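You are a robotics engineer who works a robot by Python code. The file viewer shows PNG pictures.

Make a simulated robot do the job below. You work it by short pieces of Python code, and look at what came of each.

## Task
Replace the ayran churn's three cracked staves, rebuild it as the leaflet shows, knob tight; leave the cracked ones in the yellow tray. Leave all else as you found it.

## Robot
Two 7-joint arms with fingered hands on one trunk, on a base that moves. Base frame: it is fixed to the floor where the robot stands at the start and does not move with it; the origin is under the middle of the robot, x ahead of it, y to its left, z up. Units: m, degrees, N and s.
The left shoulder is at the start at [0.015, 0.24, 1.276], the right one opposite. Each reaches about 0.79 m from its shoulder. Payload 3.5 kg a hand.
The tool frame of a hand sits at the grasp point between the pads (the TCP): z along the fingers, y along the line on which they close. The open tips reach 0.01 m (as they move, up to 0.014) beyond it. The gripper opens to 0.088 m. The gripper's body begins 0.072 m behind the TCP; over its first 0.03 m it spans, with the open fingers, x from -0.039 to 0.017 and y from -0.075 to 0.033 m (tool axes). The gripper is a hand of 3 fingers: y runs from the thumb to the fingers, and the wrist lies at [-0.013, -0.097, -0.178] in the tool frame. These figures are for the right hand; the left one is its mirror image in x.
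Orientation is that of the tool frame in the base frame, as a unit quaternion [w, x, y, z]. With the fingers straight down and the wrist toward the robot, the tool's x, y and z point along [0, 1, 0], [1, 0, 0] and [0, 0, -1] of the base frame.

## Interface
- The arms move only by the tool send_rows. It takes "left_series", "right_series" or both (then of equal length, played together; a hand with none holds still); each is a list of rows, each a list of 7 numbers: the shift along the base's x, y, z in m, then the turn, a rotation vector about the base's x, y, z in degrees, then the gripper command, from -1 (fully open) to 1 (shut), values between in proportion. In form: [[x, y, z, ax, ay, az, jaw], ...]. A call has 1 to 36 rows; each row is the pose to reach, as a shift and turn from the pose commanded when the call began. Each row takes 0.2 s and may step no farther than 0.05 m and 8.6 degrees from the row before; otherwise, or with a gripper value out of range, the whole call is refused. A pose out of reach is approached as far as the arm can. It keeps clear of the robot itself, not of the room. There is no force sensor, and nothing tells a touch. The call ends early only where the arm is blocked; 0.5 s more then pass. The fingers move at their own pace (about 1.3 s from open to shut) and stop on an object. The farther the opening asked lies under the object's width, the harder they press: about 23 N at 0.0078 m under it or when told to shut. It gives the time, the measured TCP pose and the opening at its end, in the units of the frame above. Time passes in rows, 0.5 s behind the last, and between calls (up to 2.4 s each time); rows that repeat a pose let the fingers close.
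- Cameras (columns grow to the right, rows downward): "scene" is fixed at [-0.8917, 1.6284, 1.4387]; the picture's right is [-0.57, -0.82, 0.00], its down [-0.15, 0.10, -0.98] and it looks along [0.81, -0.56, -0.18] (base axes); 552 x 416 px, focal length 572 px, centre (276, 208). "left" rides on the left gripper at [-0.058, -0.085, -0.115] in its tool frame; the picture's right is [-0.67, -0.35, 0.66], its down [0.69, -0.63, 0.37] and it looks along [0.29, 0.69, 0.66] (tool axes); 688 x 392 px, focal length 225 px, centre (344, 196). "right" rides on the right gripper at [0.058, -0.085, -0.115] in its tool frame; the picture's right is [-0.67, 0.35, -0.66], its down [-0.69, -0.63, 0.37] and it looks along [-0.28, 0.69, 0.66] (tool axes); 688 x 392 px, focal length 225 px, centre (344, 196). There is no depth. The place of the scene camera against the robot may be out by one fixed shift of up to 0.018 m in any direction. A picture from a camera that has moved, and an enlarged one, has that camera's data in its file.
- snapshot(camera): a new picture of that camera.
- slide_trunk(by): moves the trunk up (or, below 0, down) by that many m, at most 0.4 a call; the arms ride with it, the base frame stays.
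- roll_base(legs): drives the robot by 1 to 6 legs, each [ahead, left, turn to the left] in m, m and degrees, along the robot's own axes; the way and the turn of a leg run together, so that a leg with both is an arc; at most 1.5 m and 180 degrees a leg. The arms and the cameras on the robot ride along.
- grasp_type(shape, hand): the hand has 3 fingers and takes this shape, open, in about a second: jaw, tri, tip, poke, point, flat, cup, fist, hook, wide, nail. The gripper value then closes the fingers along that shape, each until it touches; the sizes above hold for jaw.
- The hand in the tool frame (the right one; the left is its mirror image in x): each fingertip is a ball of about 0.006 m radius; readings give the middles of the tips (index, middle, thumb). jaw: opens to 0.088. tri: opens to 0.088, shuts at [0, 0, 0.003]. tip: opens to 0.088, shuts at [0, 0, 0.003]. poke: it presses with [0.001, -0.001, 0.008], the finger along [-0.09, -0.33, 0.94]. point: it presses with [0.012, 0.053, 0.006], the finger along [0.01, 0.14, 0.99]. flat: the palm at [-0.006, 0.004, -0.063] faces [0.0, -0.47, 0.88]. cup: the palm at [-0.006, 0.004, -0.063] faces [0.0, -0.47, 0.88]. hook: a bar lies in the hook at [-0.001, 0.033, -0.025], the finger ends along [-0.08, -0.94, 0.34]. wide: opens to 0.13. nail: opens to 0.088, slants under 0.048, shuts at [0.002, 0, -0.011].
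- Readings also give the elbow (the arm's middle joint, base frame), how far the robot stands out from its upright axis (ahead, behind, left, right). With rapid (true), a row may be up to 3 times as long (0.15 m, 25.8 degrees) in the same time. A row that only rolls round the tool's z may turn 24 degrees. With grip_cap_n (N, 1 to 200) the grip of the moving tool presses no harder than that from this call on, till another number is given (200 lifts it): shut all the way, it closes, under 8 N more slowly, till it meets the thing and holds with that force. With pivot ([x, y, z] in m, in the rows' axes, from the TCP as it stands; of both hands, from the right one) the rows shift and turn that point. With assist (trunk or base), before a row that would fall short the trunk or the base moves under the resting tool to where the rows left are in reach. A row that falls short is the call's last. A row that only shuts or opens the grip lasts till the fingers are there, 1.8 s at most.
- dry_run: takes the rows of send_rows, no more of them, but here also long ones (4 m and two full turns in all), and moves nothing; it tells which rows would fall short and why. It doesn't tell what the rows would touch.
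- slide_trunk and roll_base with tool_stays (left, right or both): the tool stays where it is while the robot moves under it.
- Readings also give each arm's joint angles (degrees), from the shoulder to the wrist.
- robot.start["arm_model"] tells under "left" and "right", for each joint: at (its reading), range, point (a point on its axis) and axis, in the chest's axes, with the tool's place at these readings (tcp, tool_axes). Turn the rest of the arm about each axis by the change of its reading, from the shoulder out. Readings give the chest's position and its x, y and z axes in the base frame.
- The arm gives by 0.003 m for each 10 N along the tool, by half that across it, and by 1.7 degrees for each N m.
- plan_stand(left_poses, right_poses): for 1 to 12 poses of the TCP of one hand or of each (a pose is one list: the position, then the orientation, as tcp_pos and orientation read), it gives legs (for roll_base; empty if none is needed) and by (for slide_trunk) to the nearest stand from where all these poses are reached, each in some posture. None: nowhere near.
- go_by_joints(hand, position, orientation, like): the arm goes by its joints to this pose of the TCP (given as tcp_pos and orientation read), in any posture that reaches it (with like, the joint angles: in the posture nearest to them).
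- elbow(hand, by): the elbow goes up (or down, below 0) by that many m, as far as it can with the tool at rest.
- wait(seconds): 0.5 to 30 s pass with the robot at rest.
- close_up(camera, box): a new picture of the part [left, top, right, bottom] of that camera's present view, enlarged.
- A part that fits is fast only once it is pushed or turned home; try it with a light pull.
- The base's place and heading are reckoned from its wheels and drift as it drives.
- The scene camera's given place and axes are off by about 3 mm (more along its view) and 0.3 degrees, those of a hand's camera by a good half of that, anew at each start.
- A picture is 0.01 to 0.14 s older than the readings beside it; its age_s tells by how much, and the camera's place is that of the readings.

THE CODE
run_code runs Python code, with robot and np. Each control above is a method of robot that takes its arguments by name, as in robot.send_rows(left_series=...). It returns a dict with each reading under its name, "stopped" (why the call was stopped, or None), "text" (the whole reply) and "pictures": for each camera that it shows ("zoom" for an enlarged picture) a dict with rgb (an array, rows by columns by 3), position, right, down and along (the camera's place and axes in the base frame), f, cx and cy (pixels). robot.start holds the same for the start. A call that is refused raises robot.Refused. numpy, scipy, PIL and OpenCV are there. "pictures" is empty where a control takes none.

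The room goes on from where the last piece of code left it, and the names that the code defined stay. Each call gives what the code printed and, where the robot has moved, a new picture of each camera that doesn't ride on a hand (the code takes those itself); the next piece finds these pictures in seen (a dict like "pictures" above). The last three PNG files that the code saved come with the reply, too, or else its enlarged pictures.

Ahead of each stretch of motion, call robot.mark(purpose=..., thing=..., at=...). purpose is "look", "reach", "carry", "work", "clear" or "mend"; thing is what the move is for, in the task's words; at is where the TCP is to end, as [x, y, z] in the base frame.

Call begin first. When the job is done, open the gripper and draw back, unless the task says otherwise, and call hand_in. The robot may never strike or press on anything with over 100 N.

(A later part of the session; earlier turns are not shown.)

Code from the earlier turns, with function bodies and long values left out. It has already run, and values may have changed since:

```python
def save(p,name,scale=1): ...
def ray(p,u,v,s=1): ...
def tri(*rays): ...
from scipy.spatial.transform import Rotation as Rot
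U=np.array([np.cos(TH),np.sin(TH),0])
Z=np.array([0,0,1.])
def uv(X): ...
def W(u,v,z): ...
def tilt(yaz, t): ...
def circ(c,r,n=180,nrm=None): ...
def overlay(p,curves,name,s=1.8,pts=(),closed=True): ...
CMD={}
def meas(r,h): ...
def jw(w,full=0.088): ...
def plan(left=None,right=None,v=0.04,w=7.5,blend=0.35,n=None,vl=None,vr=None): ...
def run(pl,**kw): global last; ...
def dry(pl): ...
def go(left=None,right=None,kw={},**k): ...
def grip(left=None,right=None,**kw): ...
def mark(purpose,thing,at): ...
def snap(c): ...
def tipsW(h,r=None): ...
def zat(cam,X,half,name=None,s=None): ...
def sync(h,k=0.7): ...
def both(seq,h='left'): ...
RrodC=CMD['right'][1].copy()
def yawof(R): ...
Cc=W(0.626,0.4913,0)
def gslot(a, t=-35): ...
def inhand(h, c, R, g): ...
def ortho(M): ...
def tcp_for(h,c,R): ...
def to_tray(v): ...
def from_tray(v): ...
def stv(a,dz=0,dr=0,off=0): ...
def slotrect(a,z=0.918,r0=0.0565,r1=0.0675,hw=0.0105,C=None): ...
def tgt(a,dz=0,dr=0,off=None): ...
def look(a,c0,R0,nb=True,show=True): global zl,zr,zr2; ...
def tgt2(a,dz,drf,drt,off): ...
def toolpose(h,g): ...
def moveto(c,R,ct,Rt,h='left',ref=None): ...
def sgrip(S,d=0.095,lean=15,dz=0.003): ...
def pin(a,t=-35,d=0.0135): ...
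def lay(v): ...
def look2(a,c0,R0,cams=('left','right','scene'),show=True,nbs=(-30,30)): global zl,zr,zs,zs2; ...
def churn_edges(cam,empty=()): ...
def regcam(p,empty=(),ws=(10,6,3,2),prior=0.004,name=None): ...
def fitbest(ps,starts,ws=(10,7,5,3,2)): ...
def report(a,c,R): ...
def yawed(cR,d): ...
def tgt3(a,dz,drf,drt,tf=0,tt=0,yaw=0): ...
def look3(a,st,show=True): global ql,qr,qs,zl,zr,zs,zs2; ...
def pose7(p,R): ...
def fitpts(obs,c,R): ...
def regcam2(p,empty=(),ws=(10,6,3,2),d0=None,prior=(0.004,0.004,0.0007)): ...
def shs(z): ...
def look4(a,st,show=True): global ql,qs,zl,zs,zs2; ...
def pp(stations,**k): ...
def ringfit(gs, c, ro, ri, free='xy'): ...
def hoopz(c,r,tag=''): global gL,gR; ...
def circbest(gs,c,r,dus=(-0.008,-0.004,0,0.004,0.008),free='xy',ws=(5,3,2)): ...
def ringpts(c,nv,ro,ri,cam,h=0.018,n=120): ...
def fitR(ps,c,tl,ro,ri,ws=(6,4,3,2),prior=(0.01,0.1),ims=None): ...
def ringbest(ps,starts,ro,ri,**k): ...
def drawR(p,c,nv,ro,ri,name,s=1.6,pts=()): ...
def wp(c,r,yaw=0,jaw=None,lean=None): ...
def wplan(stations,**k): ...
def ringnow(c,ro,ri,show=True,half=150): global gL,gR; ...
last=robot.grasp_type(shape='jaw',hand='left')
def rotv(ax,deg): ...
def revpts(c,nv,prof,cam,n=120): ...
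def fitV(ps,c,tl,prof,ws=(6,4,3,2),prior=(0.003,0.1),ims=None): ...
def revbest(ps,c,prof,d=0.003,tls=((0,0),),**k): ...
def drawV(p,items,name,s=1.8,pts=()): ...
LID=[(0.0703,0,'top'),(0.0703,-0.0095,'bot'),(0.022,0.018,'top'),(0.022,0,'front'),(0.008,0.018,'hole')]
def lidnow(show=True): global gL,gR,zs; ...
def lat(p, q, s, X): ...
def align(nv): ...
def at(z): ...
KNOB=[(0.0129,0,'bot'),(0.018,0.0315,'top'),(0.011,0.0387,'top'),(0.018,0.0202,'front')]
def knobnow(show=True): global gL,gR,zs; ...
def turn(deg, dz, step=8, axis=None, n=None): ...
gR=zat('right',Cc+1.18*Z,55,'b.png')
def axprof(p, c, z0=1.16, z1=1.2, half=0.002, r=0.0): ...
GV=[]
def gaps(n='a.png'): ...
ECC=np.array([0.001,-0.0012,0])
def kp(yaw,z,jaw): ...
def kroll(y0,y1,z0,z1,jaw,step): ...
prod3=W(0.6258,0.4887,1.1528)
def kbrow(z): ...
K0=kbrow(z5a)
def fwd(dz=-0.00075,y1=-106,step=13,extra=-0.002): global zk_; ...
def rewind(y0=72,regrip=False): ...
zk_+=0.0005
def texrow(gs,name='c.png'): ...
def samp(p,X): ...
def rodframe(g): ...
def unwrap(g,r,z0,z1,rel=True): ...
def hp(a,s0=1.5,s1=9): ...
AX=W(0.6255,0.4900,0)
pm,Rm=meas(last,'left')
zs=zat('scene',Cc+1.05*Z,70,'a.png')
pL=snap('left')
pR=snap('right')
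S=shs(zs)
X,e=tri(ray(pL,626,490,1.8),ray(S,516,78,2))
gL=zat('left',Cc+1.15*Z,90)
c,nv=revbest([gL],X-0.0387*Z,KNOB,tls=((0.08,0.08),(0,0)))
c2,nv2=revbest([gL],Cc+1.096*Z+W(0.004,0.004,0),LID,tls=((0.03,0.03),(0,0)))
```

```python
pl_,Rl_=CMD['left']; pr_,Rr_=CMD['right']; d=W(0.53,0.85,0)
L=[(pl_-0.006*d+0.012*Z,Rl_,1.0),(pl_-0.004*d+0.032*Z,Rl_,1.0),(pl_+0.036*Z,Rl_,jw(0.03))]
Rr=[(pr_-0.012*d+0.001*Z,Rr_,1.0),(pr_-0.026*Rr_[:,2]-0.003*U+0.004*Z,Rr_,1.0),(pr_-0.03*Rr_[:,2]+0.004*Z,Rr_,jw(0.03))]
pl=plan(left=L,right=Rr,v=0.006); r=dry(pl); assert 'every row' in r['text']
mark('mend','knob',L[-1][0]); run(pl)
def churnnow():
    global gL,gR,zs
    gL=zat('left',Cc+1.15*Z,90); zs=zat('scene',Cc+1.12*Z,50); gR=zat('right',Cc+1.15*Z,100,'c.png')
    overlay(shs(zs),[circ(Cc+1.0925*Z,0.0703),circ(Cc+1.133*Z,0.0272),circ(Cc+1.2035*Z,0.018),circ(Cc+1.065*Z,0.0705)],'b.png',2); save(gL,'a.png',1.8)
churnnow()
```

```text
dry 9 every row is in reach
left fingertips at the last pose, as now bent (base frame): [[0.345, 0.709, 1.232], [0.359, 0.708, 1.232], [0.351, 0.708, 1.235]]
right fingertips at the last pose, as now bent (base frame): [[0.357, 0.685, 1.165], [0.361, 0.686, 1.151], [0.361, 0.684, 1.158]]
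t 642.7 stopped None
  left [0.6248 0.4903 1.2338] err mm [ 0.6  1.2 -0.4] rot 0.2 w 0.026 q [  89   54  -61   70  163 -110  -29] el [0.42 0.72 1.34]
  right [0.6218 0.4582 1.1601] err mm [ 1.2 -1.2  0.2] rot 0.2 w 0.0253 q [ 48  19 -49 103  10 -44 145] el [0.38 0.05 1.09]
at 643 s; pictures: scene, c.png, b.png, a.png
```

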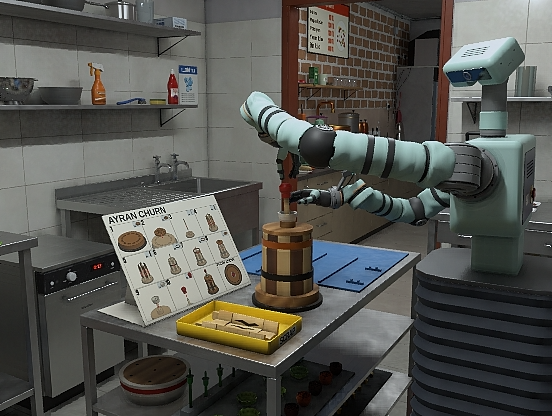

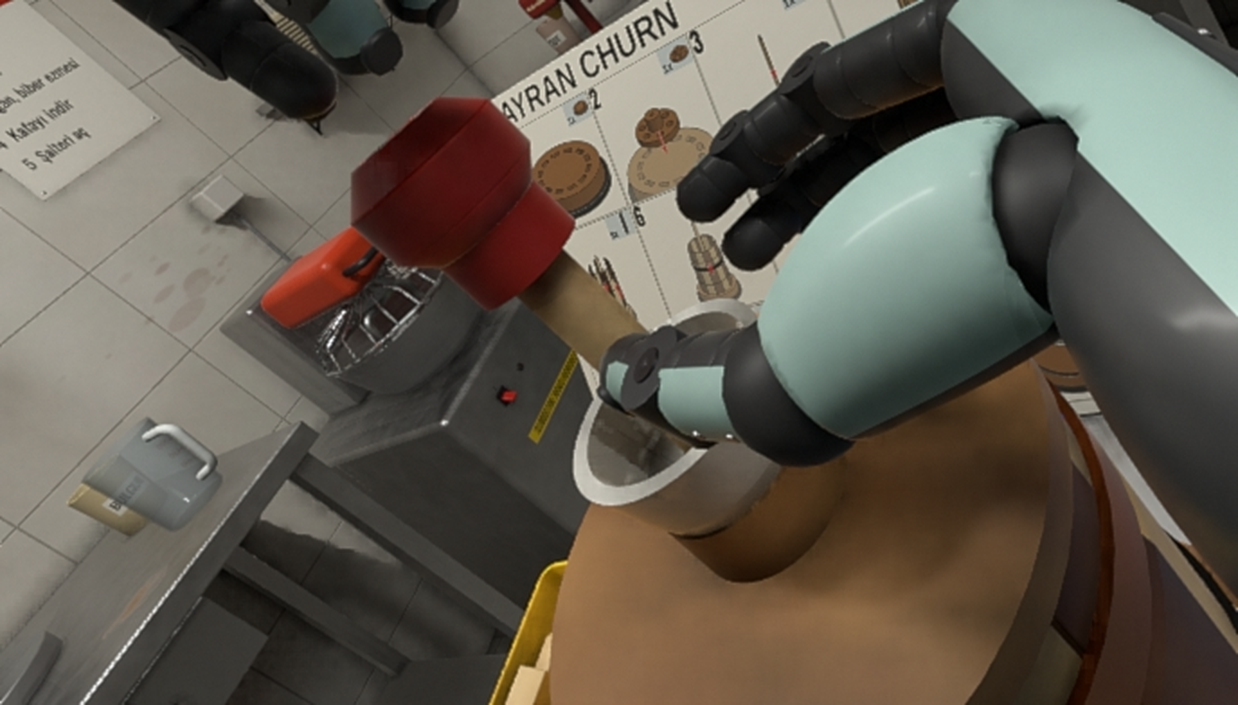

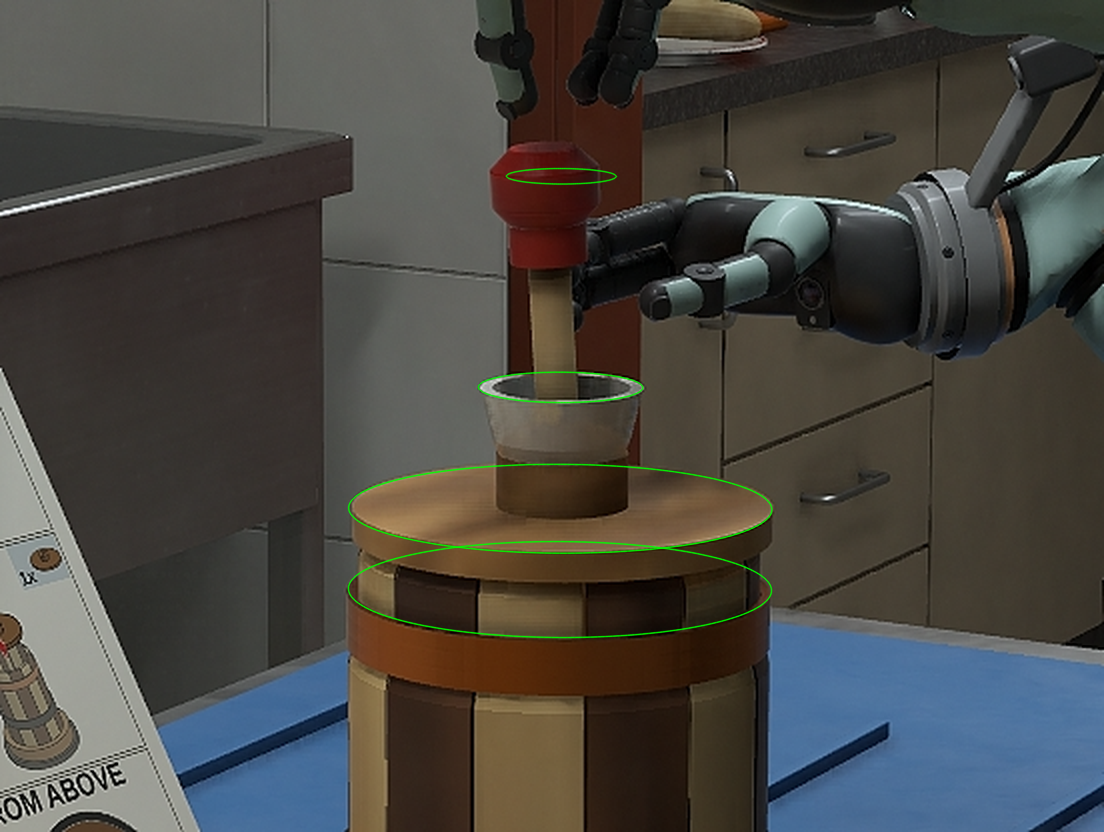

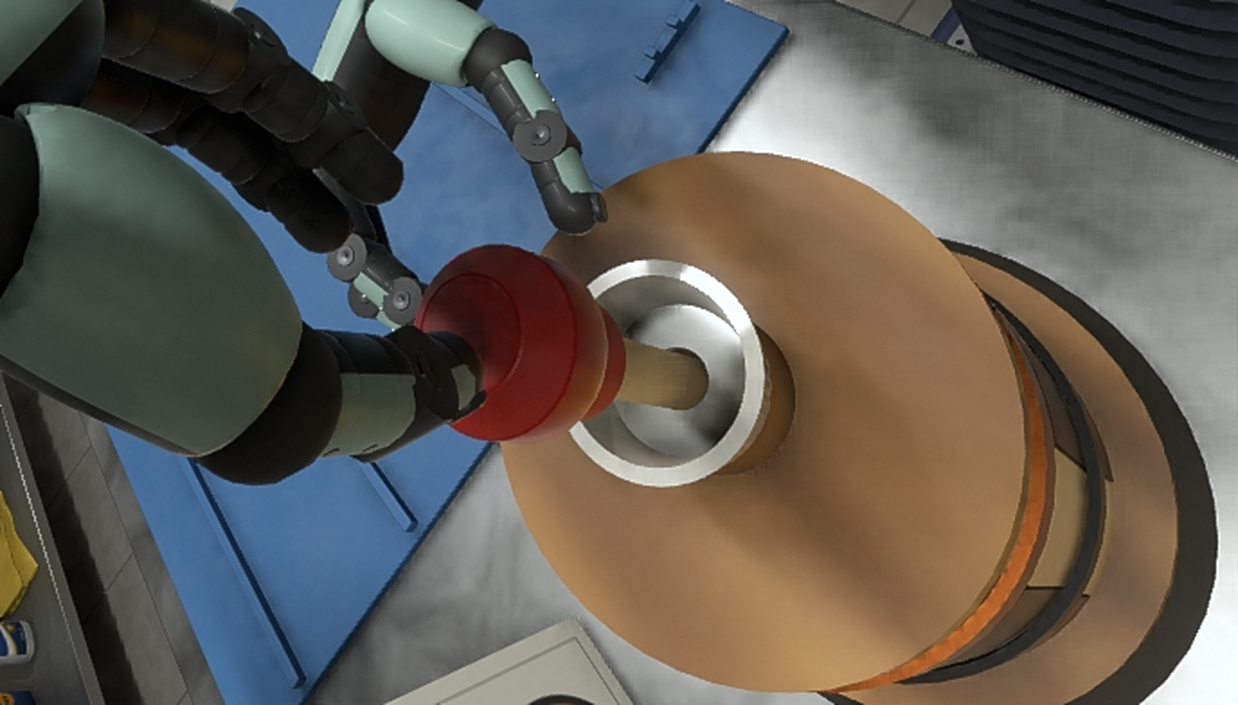

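```python
zs=zat('scene',Cc+1.17*Z,25); S=shs(zs)
c,nv=revbest([gL],W(0.628,0.495,1.174),KNOB,tls=((0.02,0.05),(0,0)))
c2,nv2=revbest([gR],W(0.628,0.495,1.174),KNOB,tls=((0.02,0.05),(0,0)))
c3,nv3=revbest([S],W(0.628,0.495,1.174),KNOB,tls=((0.02,0.05),(0,0)),prior=(0.0003,0.1))
c4,nv4=revbest([gL],Cc+1.0925*Z,LID,d=0.002)
c5,nv5=revbest([gR],Cc+1.0925*Z,LID,d=0.002)
drawV(gL,[(c,nv,KNOB),(c4,nv4,LID)],'a.png'); drawV(gR,[(c2,nv2,KNOB),(c5,nv5,LID)],'b.png'); drawV(S,[(c3,nv3,KNOB)],'c.png',2)
```

```text
at [0.6298 0.4947 1.1753] normal [0.029 0.06  0.998] inl 88/102
  at [0.6298 0.4954 1.1777] normal [0.062 0.065 0.996] inl 62/75
  at [0.6291 0.4933 1.1749] normal [0.042 0.045 0.998] inl 64/88
  at [0.6268 0.4898 1.0918] normal [0.005 0.002 1.   ] inl 175/208
  at [0.6254 0.4897 1.0959] normal [0.001 0.002 1.   ] inl 112/138
at 643 s; pictures: a.png, b.png, c.png
```

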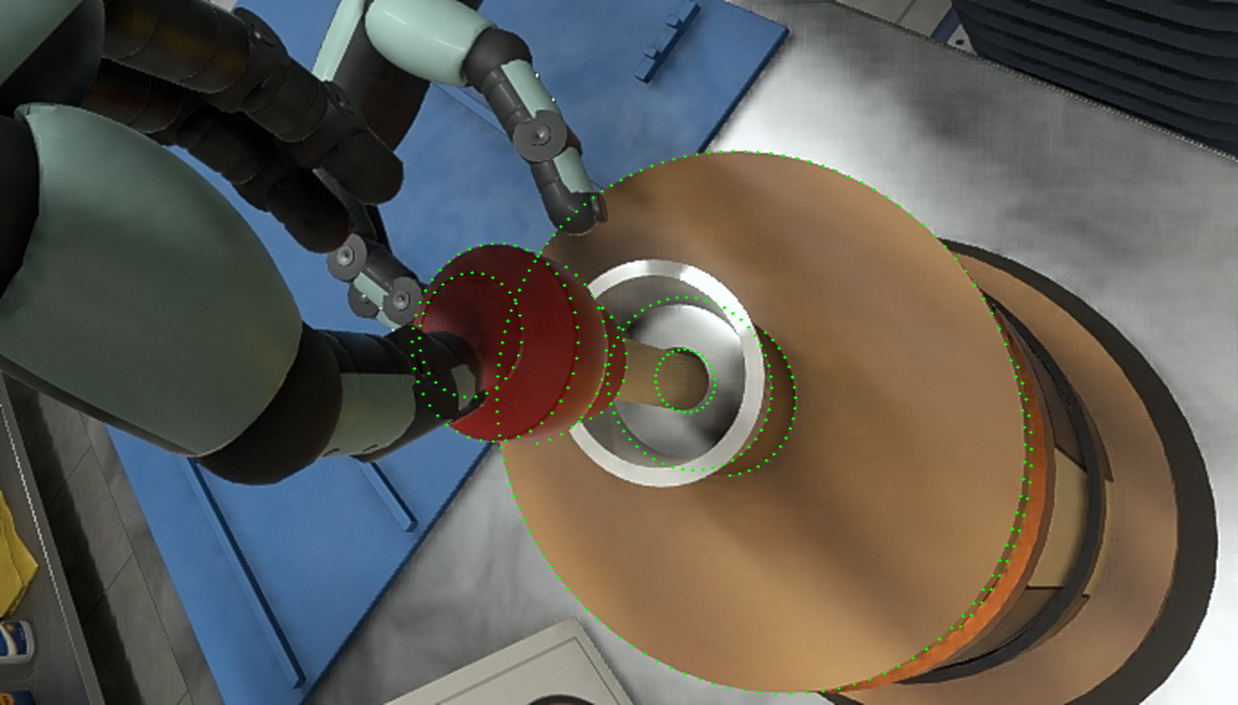

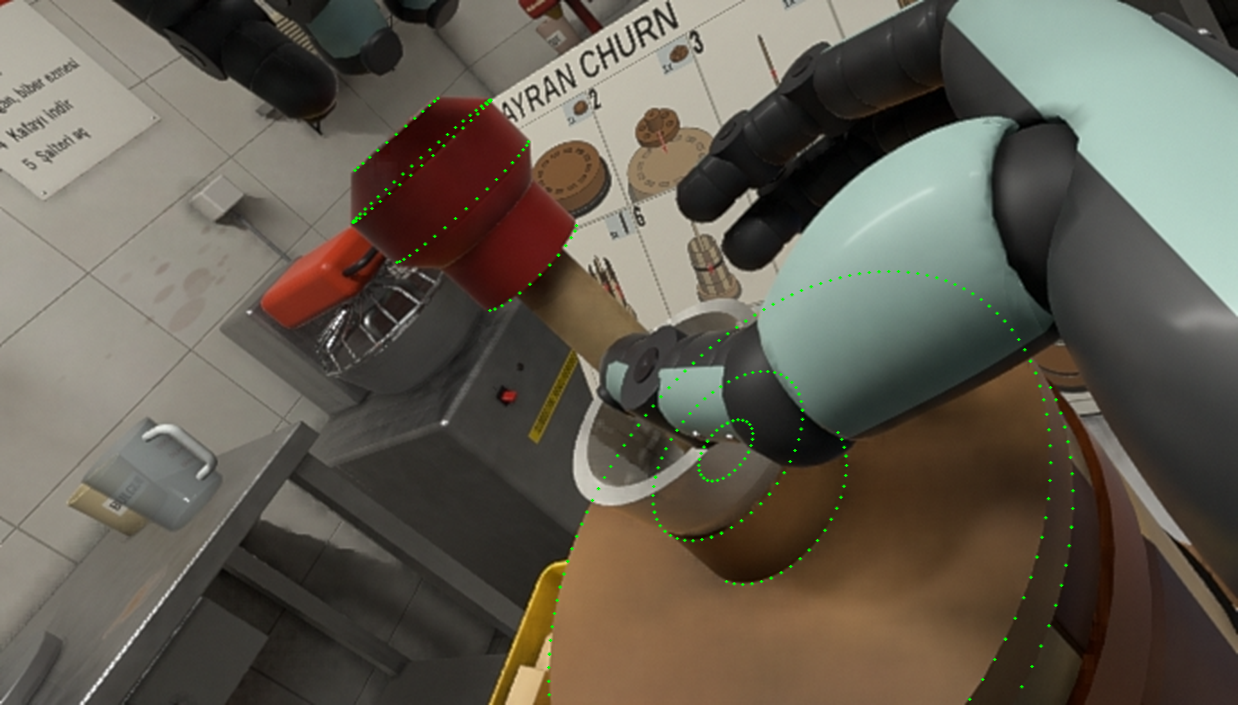

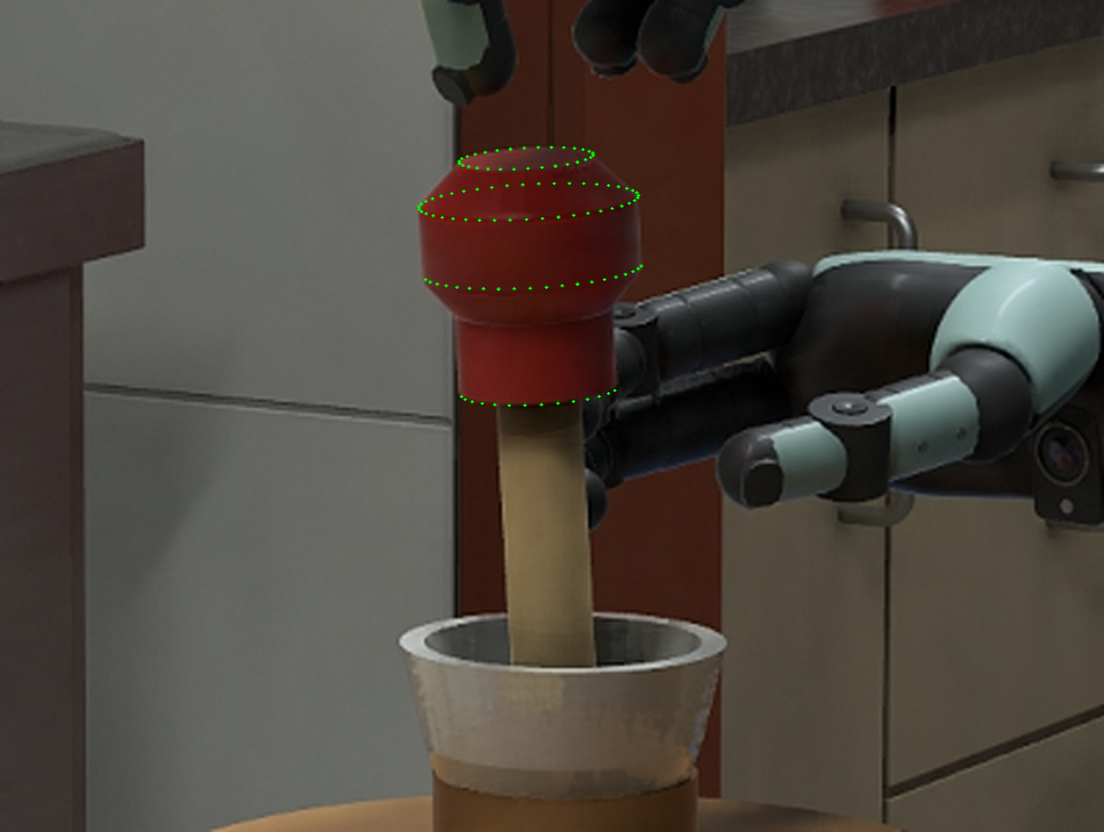

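```python
sync('left',0.6)
nv=W(0.04,0.055,1.0); nv/=np.linalg.norm(nv); kb=W(0.6293,0.4945,1.175); Y=-55
Rg=align(nv).T@tilt(Y,0); pg=kb+0.0285*nv-Rg@ECC
pl=plan(left=[(pg+0.028*nv,Rg,jw(0.054)),(pg,Rg,jw(0.05))],v=[0.01,0.009]); r=dry(pl); assert 'every row' in r['text']
mark('mend','knob',pg); run(pl)
grip(left=1.0); print(last['left_fingertips'])
AX=W(0.6258,0.4910,0)
pu,Ru,_=kp(Y,1.205,1.0)
mark('mend','knob',pu)
go(left=[(pg+0.0015*Z,Rg,None),(pu,Ru,None),(pu-0.0055*Z,Ru,None)],v=0.002,w=1.0)
print(last['left_fingertips'])
zs=zat('scene',Cc+1.15*Z,35); S=shs(zs); gR=zat('right',Cc+1.17*Z,90); gL=zat('left',Cc+1.15*Z,90,'a.png')
c2,nv2=revbest([gR],Cc+1.173*Z,KNOB); c3,nv3=revbest([S],Cc+1.173*Z,KNOB,prior=(0.0003,0.1))
drawV(gR,[(c2,nv2,KNOB)],'b.png'); overlay(S,[circ(Cc+1.0925*Z,0.0703),circ(Cc+1.133*Z,0.0272),circ(Cc+1.172*Z,0.0129)],'c.png',2)
```

```text
dry 11 every row is in reach
left fingertips at the last pose, as now bent (base frame): [[0.367, 0.705, 1.201], [0.375, 0.717, 1.201], [0.334, 0.729, 1.2]]
t 645.4 stopped None
  left [0.6297 0.4951 1.203 ] err mm [-0.7  0.6 -0.5] rot 0.1 w 0.05 q [ 85  69 -65  96 128 -70  10] el [0.38 0.78 1.34]
t 647.4 stopped None
  left [0.6319 0.4948 1.2052] err mm [1.6 0.3 1.7] rot 0.2 w 0.0263 q [ 85  69 -66  96 128 -69  10] el [0.37 0.77 1.34]
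[[-0.0043, 0.0202, 0.0033], [0.0091, 0.0177, 0.003], [-0.0003, -0.0227, 0.0024]]
t 649.7 stopped None
  left [0.6248 0.4886 1.2021] err mm [-0.9 -0.9  2.6] rot 0.4 w 0.0242 q [ 86  69 -68  99 123 -69  13] el [0.37 0.78 1.35]
[[-0.0043, 0.0202, 0.0033], [0.0096, 0.0165, 0.0025], [-0.0003, -0.0227, 0.0024]]
  at [0.6234 0.4919 1.1756] normal [-0.01  -0.021  1.   ] inl 74/88
  at [0.6236 0.49   1.1744] normal [-0.003 -0.044  0.999] inl 59/90
at 650 s; pictures: scene, a.png, b.png, c.png
```

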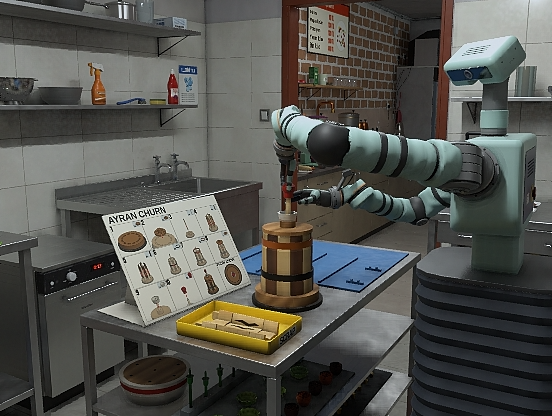

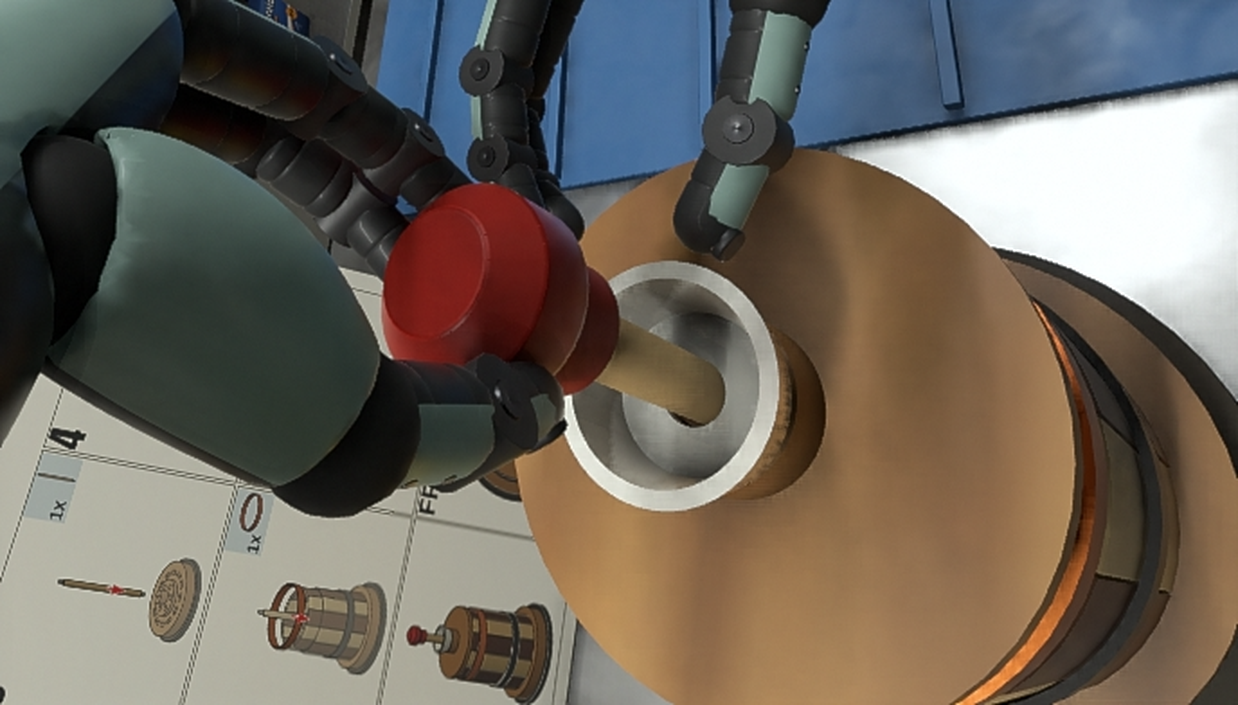

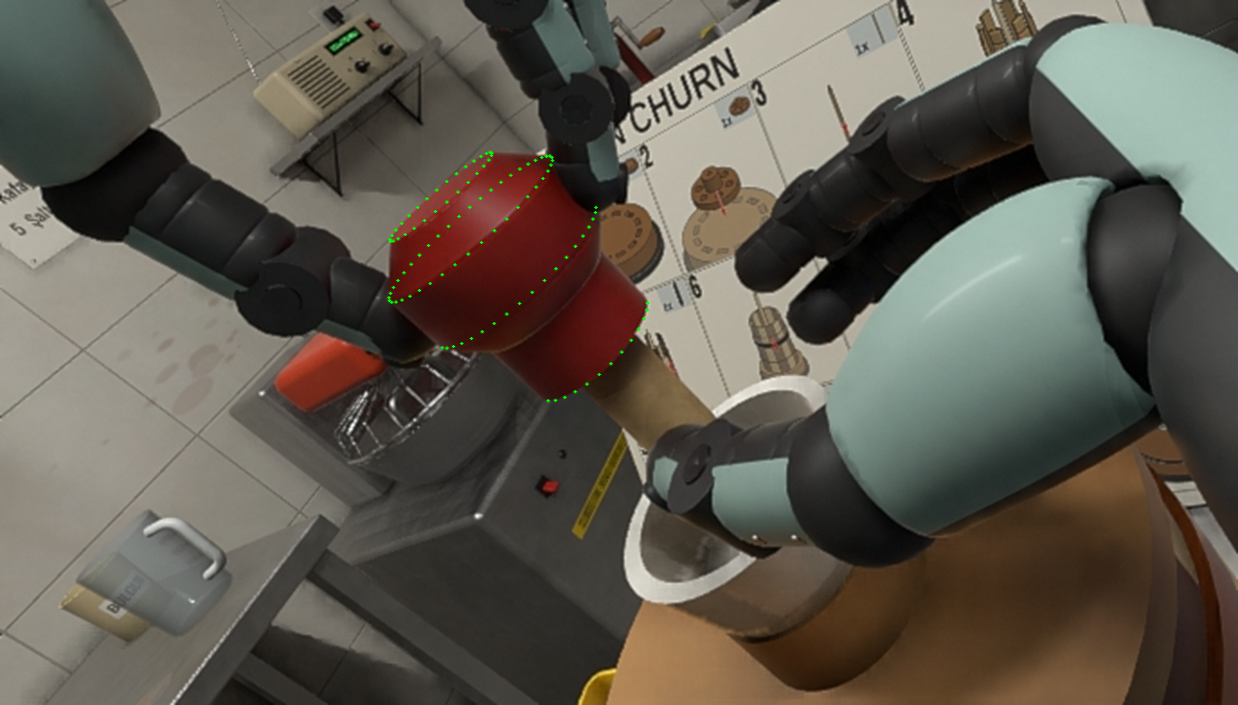

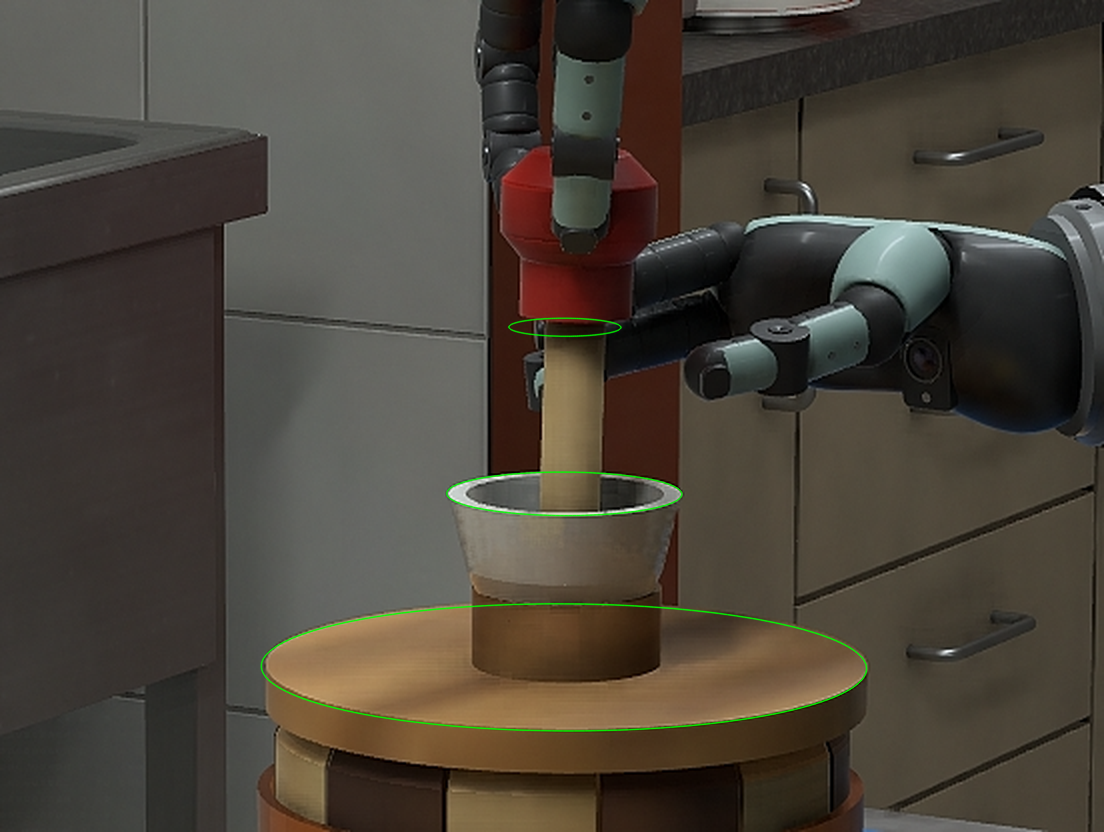

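```python
sync('right',0.6)
p,R=CMD['left']; nv=W(-0.015,-0.026,1.0); nv/=np.linalg.norm(nv); D=align(nv); d=W(0.002,0.0033,0)
prod4=prod3+0.005*RrodC[:,2]
L=[(p+0.004*Z,R,None),(p+d+0.004*Z,D@R,None),(p+d+0.0005*Z,D@R,None)]
Rr=[(prod4-0.02*RrodC[:,2]+0.001*Z,RrodC,jw(0.036)),(prod4,RrodC,jw(0.03))]
pl=plan(left=L,right=Rr,vl=0.002,vr=0.007,w=1.0); r=dry(pl); assert 'every row' in r['text']
mark('mend','knob',L[-1][0]); run(pl)
def lean(show=True):
    global gL,gR,zs
    zs=zat('scene',Cc+1.155*Z,30); S=shs(zs); gR=zat('right',Cc+1.175*Z,75)
    c2,nv2=revbest([gR],Cc+1.173*Z,KNOB,d=0.002); c3,nv3=revbest([S],Cc+1.173*Z,KNOB,prior=(0.0003,0.1),d=0.002)
    drawV(gR,[(c2,nv2,KNOB)],'b.png'); overlay(S,[circ(Cc+1.0925*Z,0.0703),circ(Cc+1.133*Z,0.0272),circ(Cc+1.172*Z,0.0129)],'c.png',2)
lean(); gaps(); print('gap',round(K0-kbrow(GV[-1][0]),2)); print(last['left_fingertips'],last['right_fingertips'])
```

```text
dry 7 every row is in reach
left fingertips at the last pose, as now bent (base frame): [[0.366, 0.702, 1.198], [0.371, 0.717, 1.197], [0.332, 0.727, 1.198]]
right fingertips at the last pose, as now bent (base frame): [[0.369, 0.727, 1.157], [0.369, 0.724, 1.142], [0.328, 0.714, 1.152]]
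t 652.2 stopped None
  left [0.6272 0.4924 1.2017] err mm [-0.4 -0.4  1.7] rot 0.4 w 0.0239 q [ 86  69 -67  98 125 -69  12] el [0.37 0.78 1.34]
  right [0.6265 0.4923 1.153 ] err mm [-0.2 -1.3  0.7] rot 0.2 w 0.0295 q [ 49  13 -50  96   7 -42 145] el [0.39 0.08 1.08]
  at [0.6263 0.4924 1.1756] normal [0.01  0.008 1.   ] inl 64/86
  at [0.6259 0.4916 1.1734] normal [0.016 0.004 1.   ] inl 59/80
gap 0.26
[[-0.0043, 0.0202, 0.0033], [0.0096, 0.0165, 0.0025], [-0.0003, -0.0227, 0.0024]] [[0.0049, 0.0209, 0.0039], [-0.0091, 0.0213, 0.003], [0.0003, -0.0218, 0.0025]]
at 652 s; pictures: scene, b.png, c.png, a.png
```

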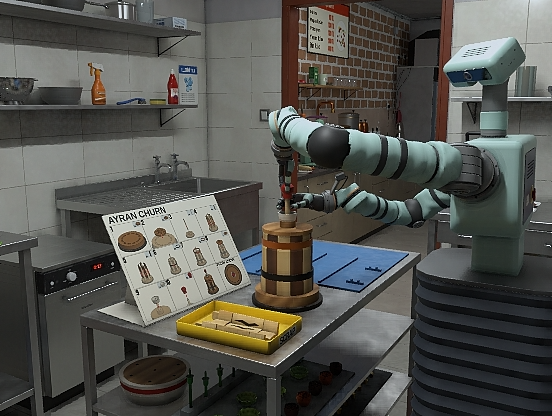

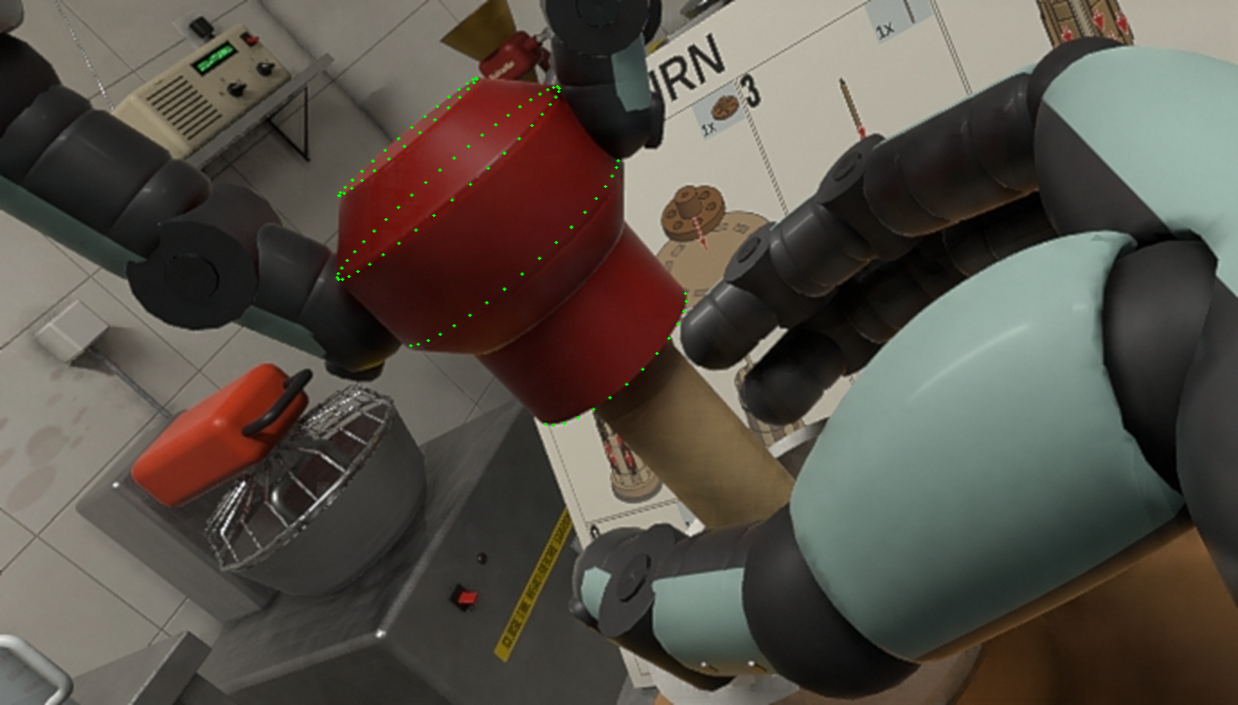

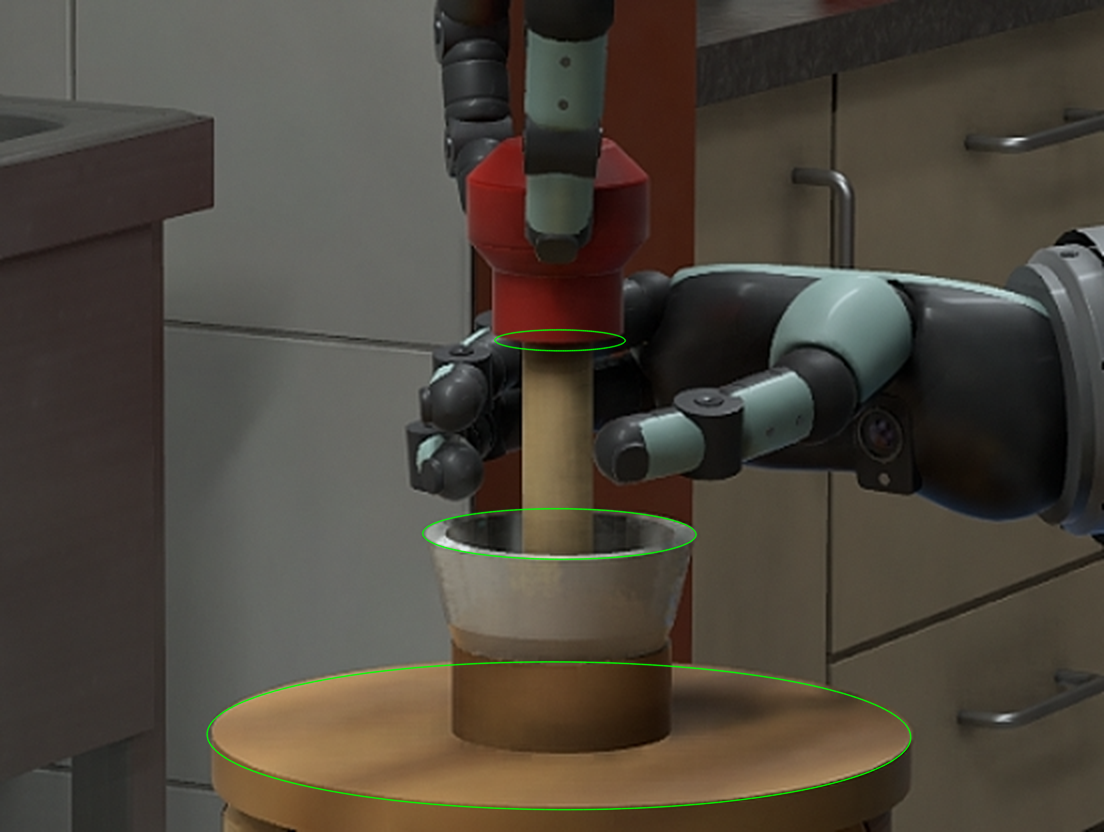

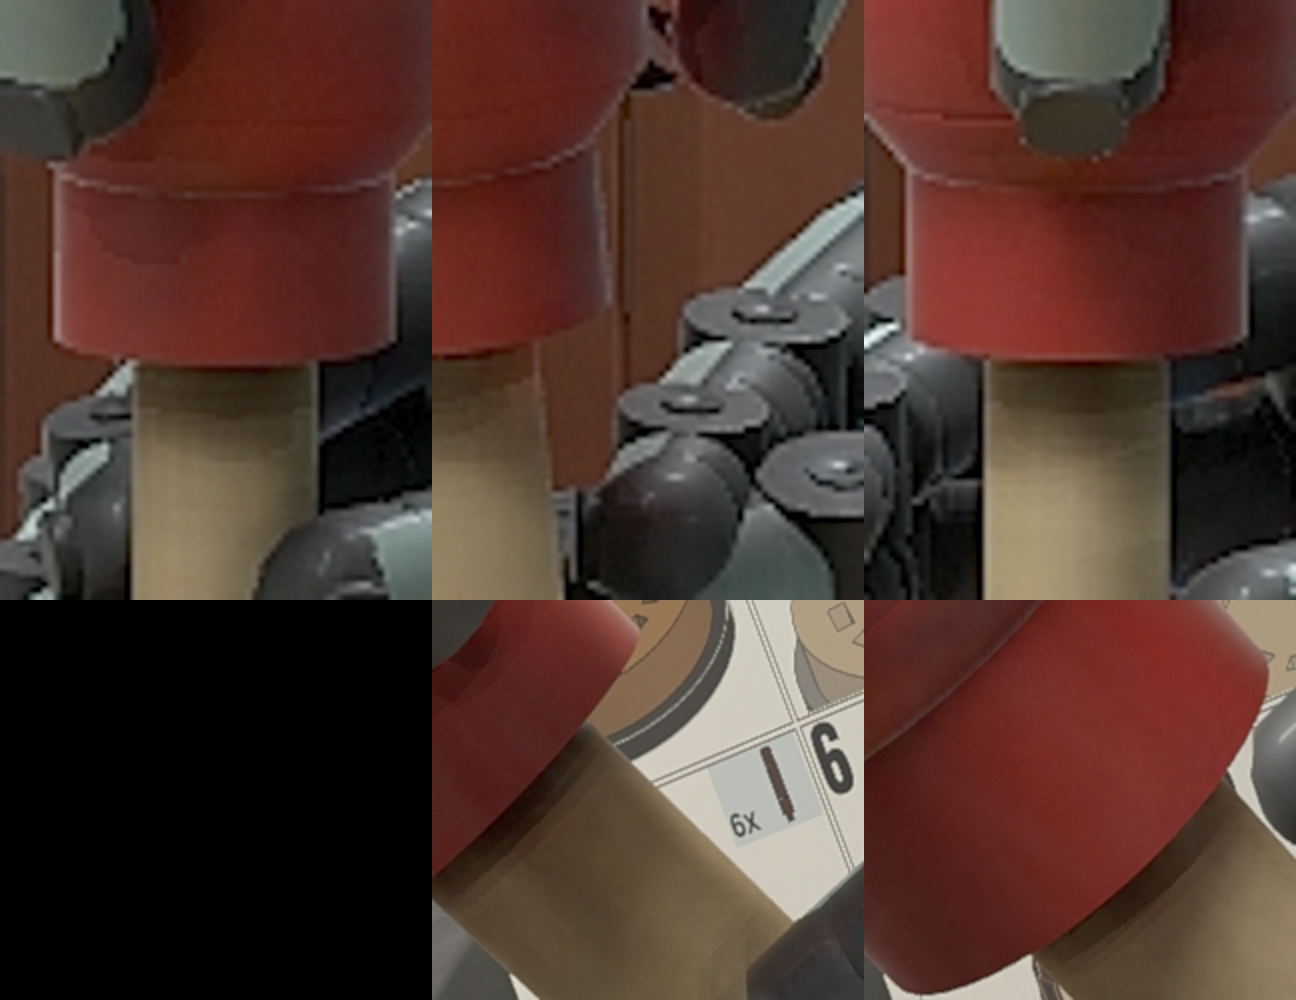

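```python
mark('work','knob',CMD['left'][0])
grip(right=1.0); print(last['left_fingertips'],last['right_fingertips'])
gaps(); print('gap',round(K0-kbrow(GV[-1][0]),2)); lean(); l0=last
axk=CMD['left'][0]+CMD['left'][1]@ECC
run(both(turn(-28,0,step=5,axis=axk)))
print(last['left_fingertips'],last['right_fingertips'])
for h in('left','right'): print(h,'rot err',np.degrees(uv(Rot.from_matrix(meas(last,h)[1]@CMD[h][1].T).as_rotvec())).round(2),'before',np.degrees(uv(Rot.from_matrix(meas(l0,h)[1]@CMD[h][1].T).as_rotvec())).round(2))
gaps(); print('gap',round(K0-kbrow(GV[-1][0]),2)); lean()
```

```text
t 653.5 stopped None
  right [0.6272 0.4924 1.1531] err mm [ 0.6 -1.2  0.8] rot 0.2 w 0.0023 q [ 49  13 -50  96   7 -42 145] el [0.39 0.08 1.08]
[[-0.0043, 0.0202, 0.0033], [0.0096, 0.0165, 0.0025], [-0.0003, -0.0227, 0.0024]] [[0.0049, 0.0054, 0.0052], [-0.0085, 0.0066, 0.0037], [0.0004, -0.0117, 0.0031]]
gap 0.31
  at [0.6269 0.4921 1.1753] normal [ 0.009 -0.005  1.   ] inl 62/84
  at [0.626  0.4909 1.1739] normal [-0.015  0.019  1.   ] inl 61/86
t 655.7 stopped None
  left [0.6261 0.4921 1.2013] err mm [-0.9 -0.9  1.3] rot 0.4 w 0.0237 q [ 83  62 -60  84 146 -87 -17] el [0.4  0.75 1.32]
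  right [0.6267 0.4955 1.1516] err mm [ 0.1  1.9 -0.7] rot 0.1 w 0.0007 q [ 49  13 -50  96   7 -42 145] el [0.39 0.08 1.09]
[[-0.0065, 0.0213, 0.0041], [0.0096, 0.0165, 0.0025], [-0.0013, -0.0195, 0.0021]] [[0.0047, 0.0029, 0.0041], [-0.0091, 0.0048, 0.0019], [0.0005, -0.0112, 0.0024]]
left rot err [-0.37 -0.08  0.2 ] before [-0.12 -0.28 27.87]
right rot err [ 0.1  -0.01 -0.03] before [ 0.17 -0.15 -0.02]
gap 0.2
  at [0.6243 0.491  1.1748] normal [0.007 0.008 1.   ] inl 58/76
  at [0.6242 0.4903 1.173 ] normal [ 0.003 -0.03   1.   ] inl 56/79
at 656 s; pictures: scene, a.png, b.png, c.png
```

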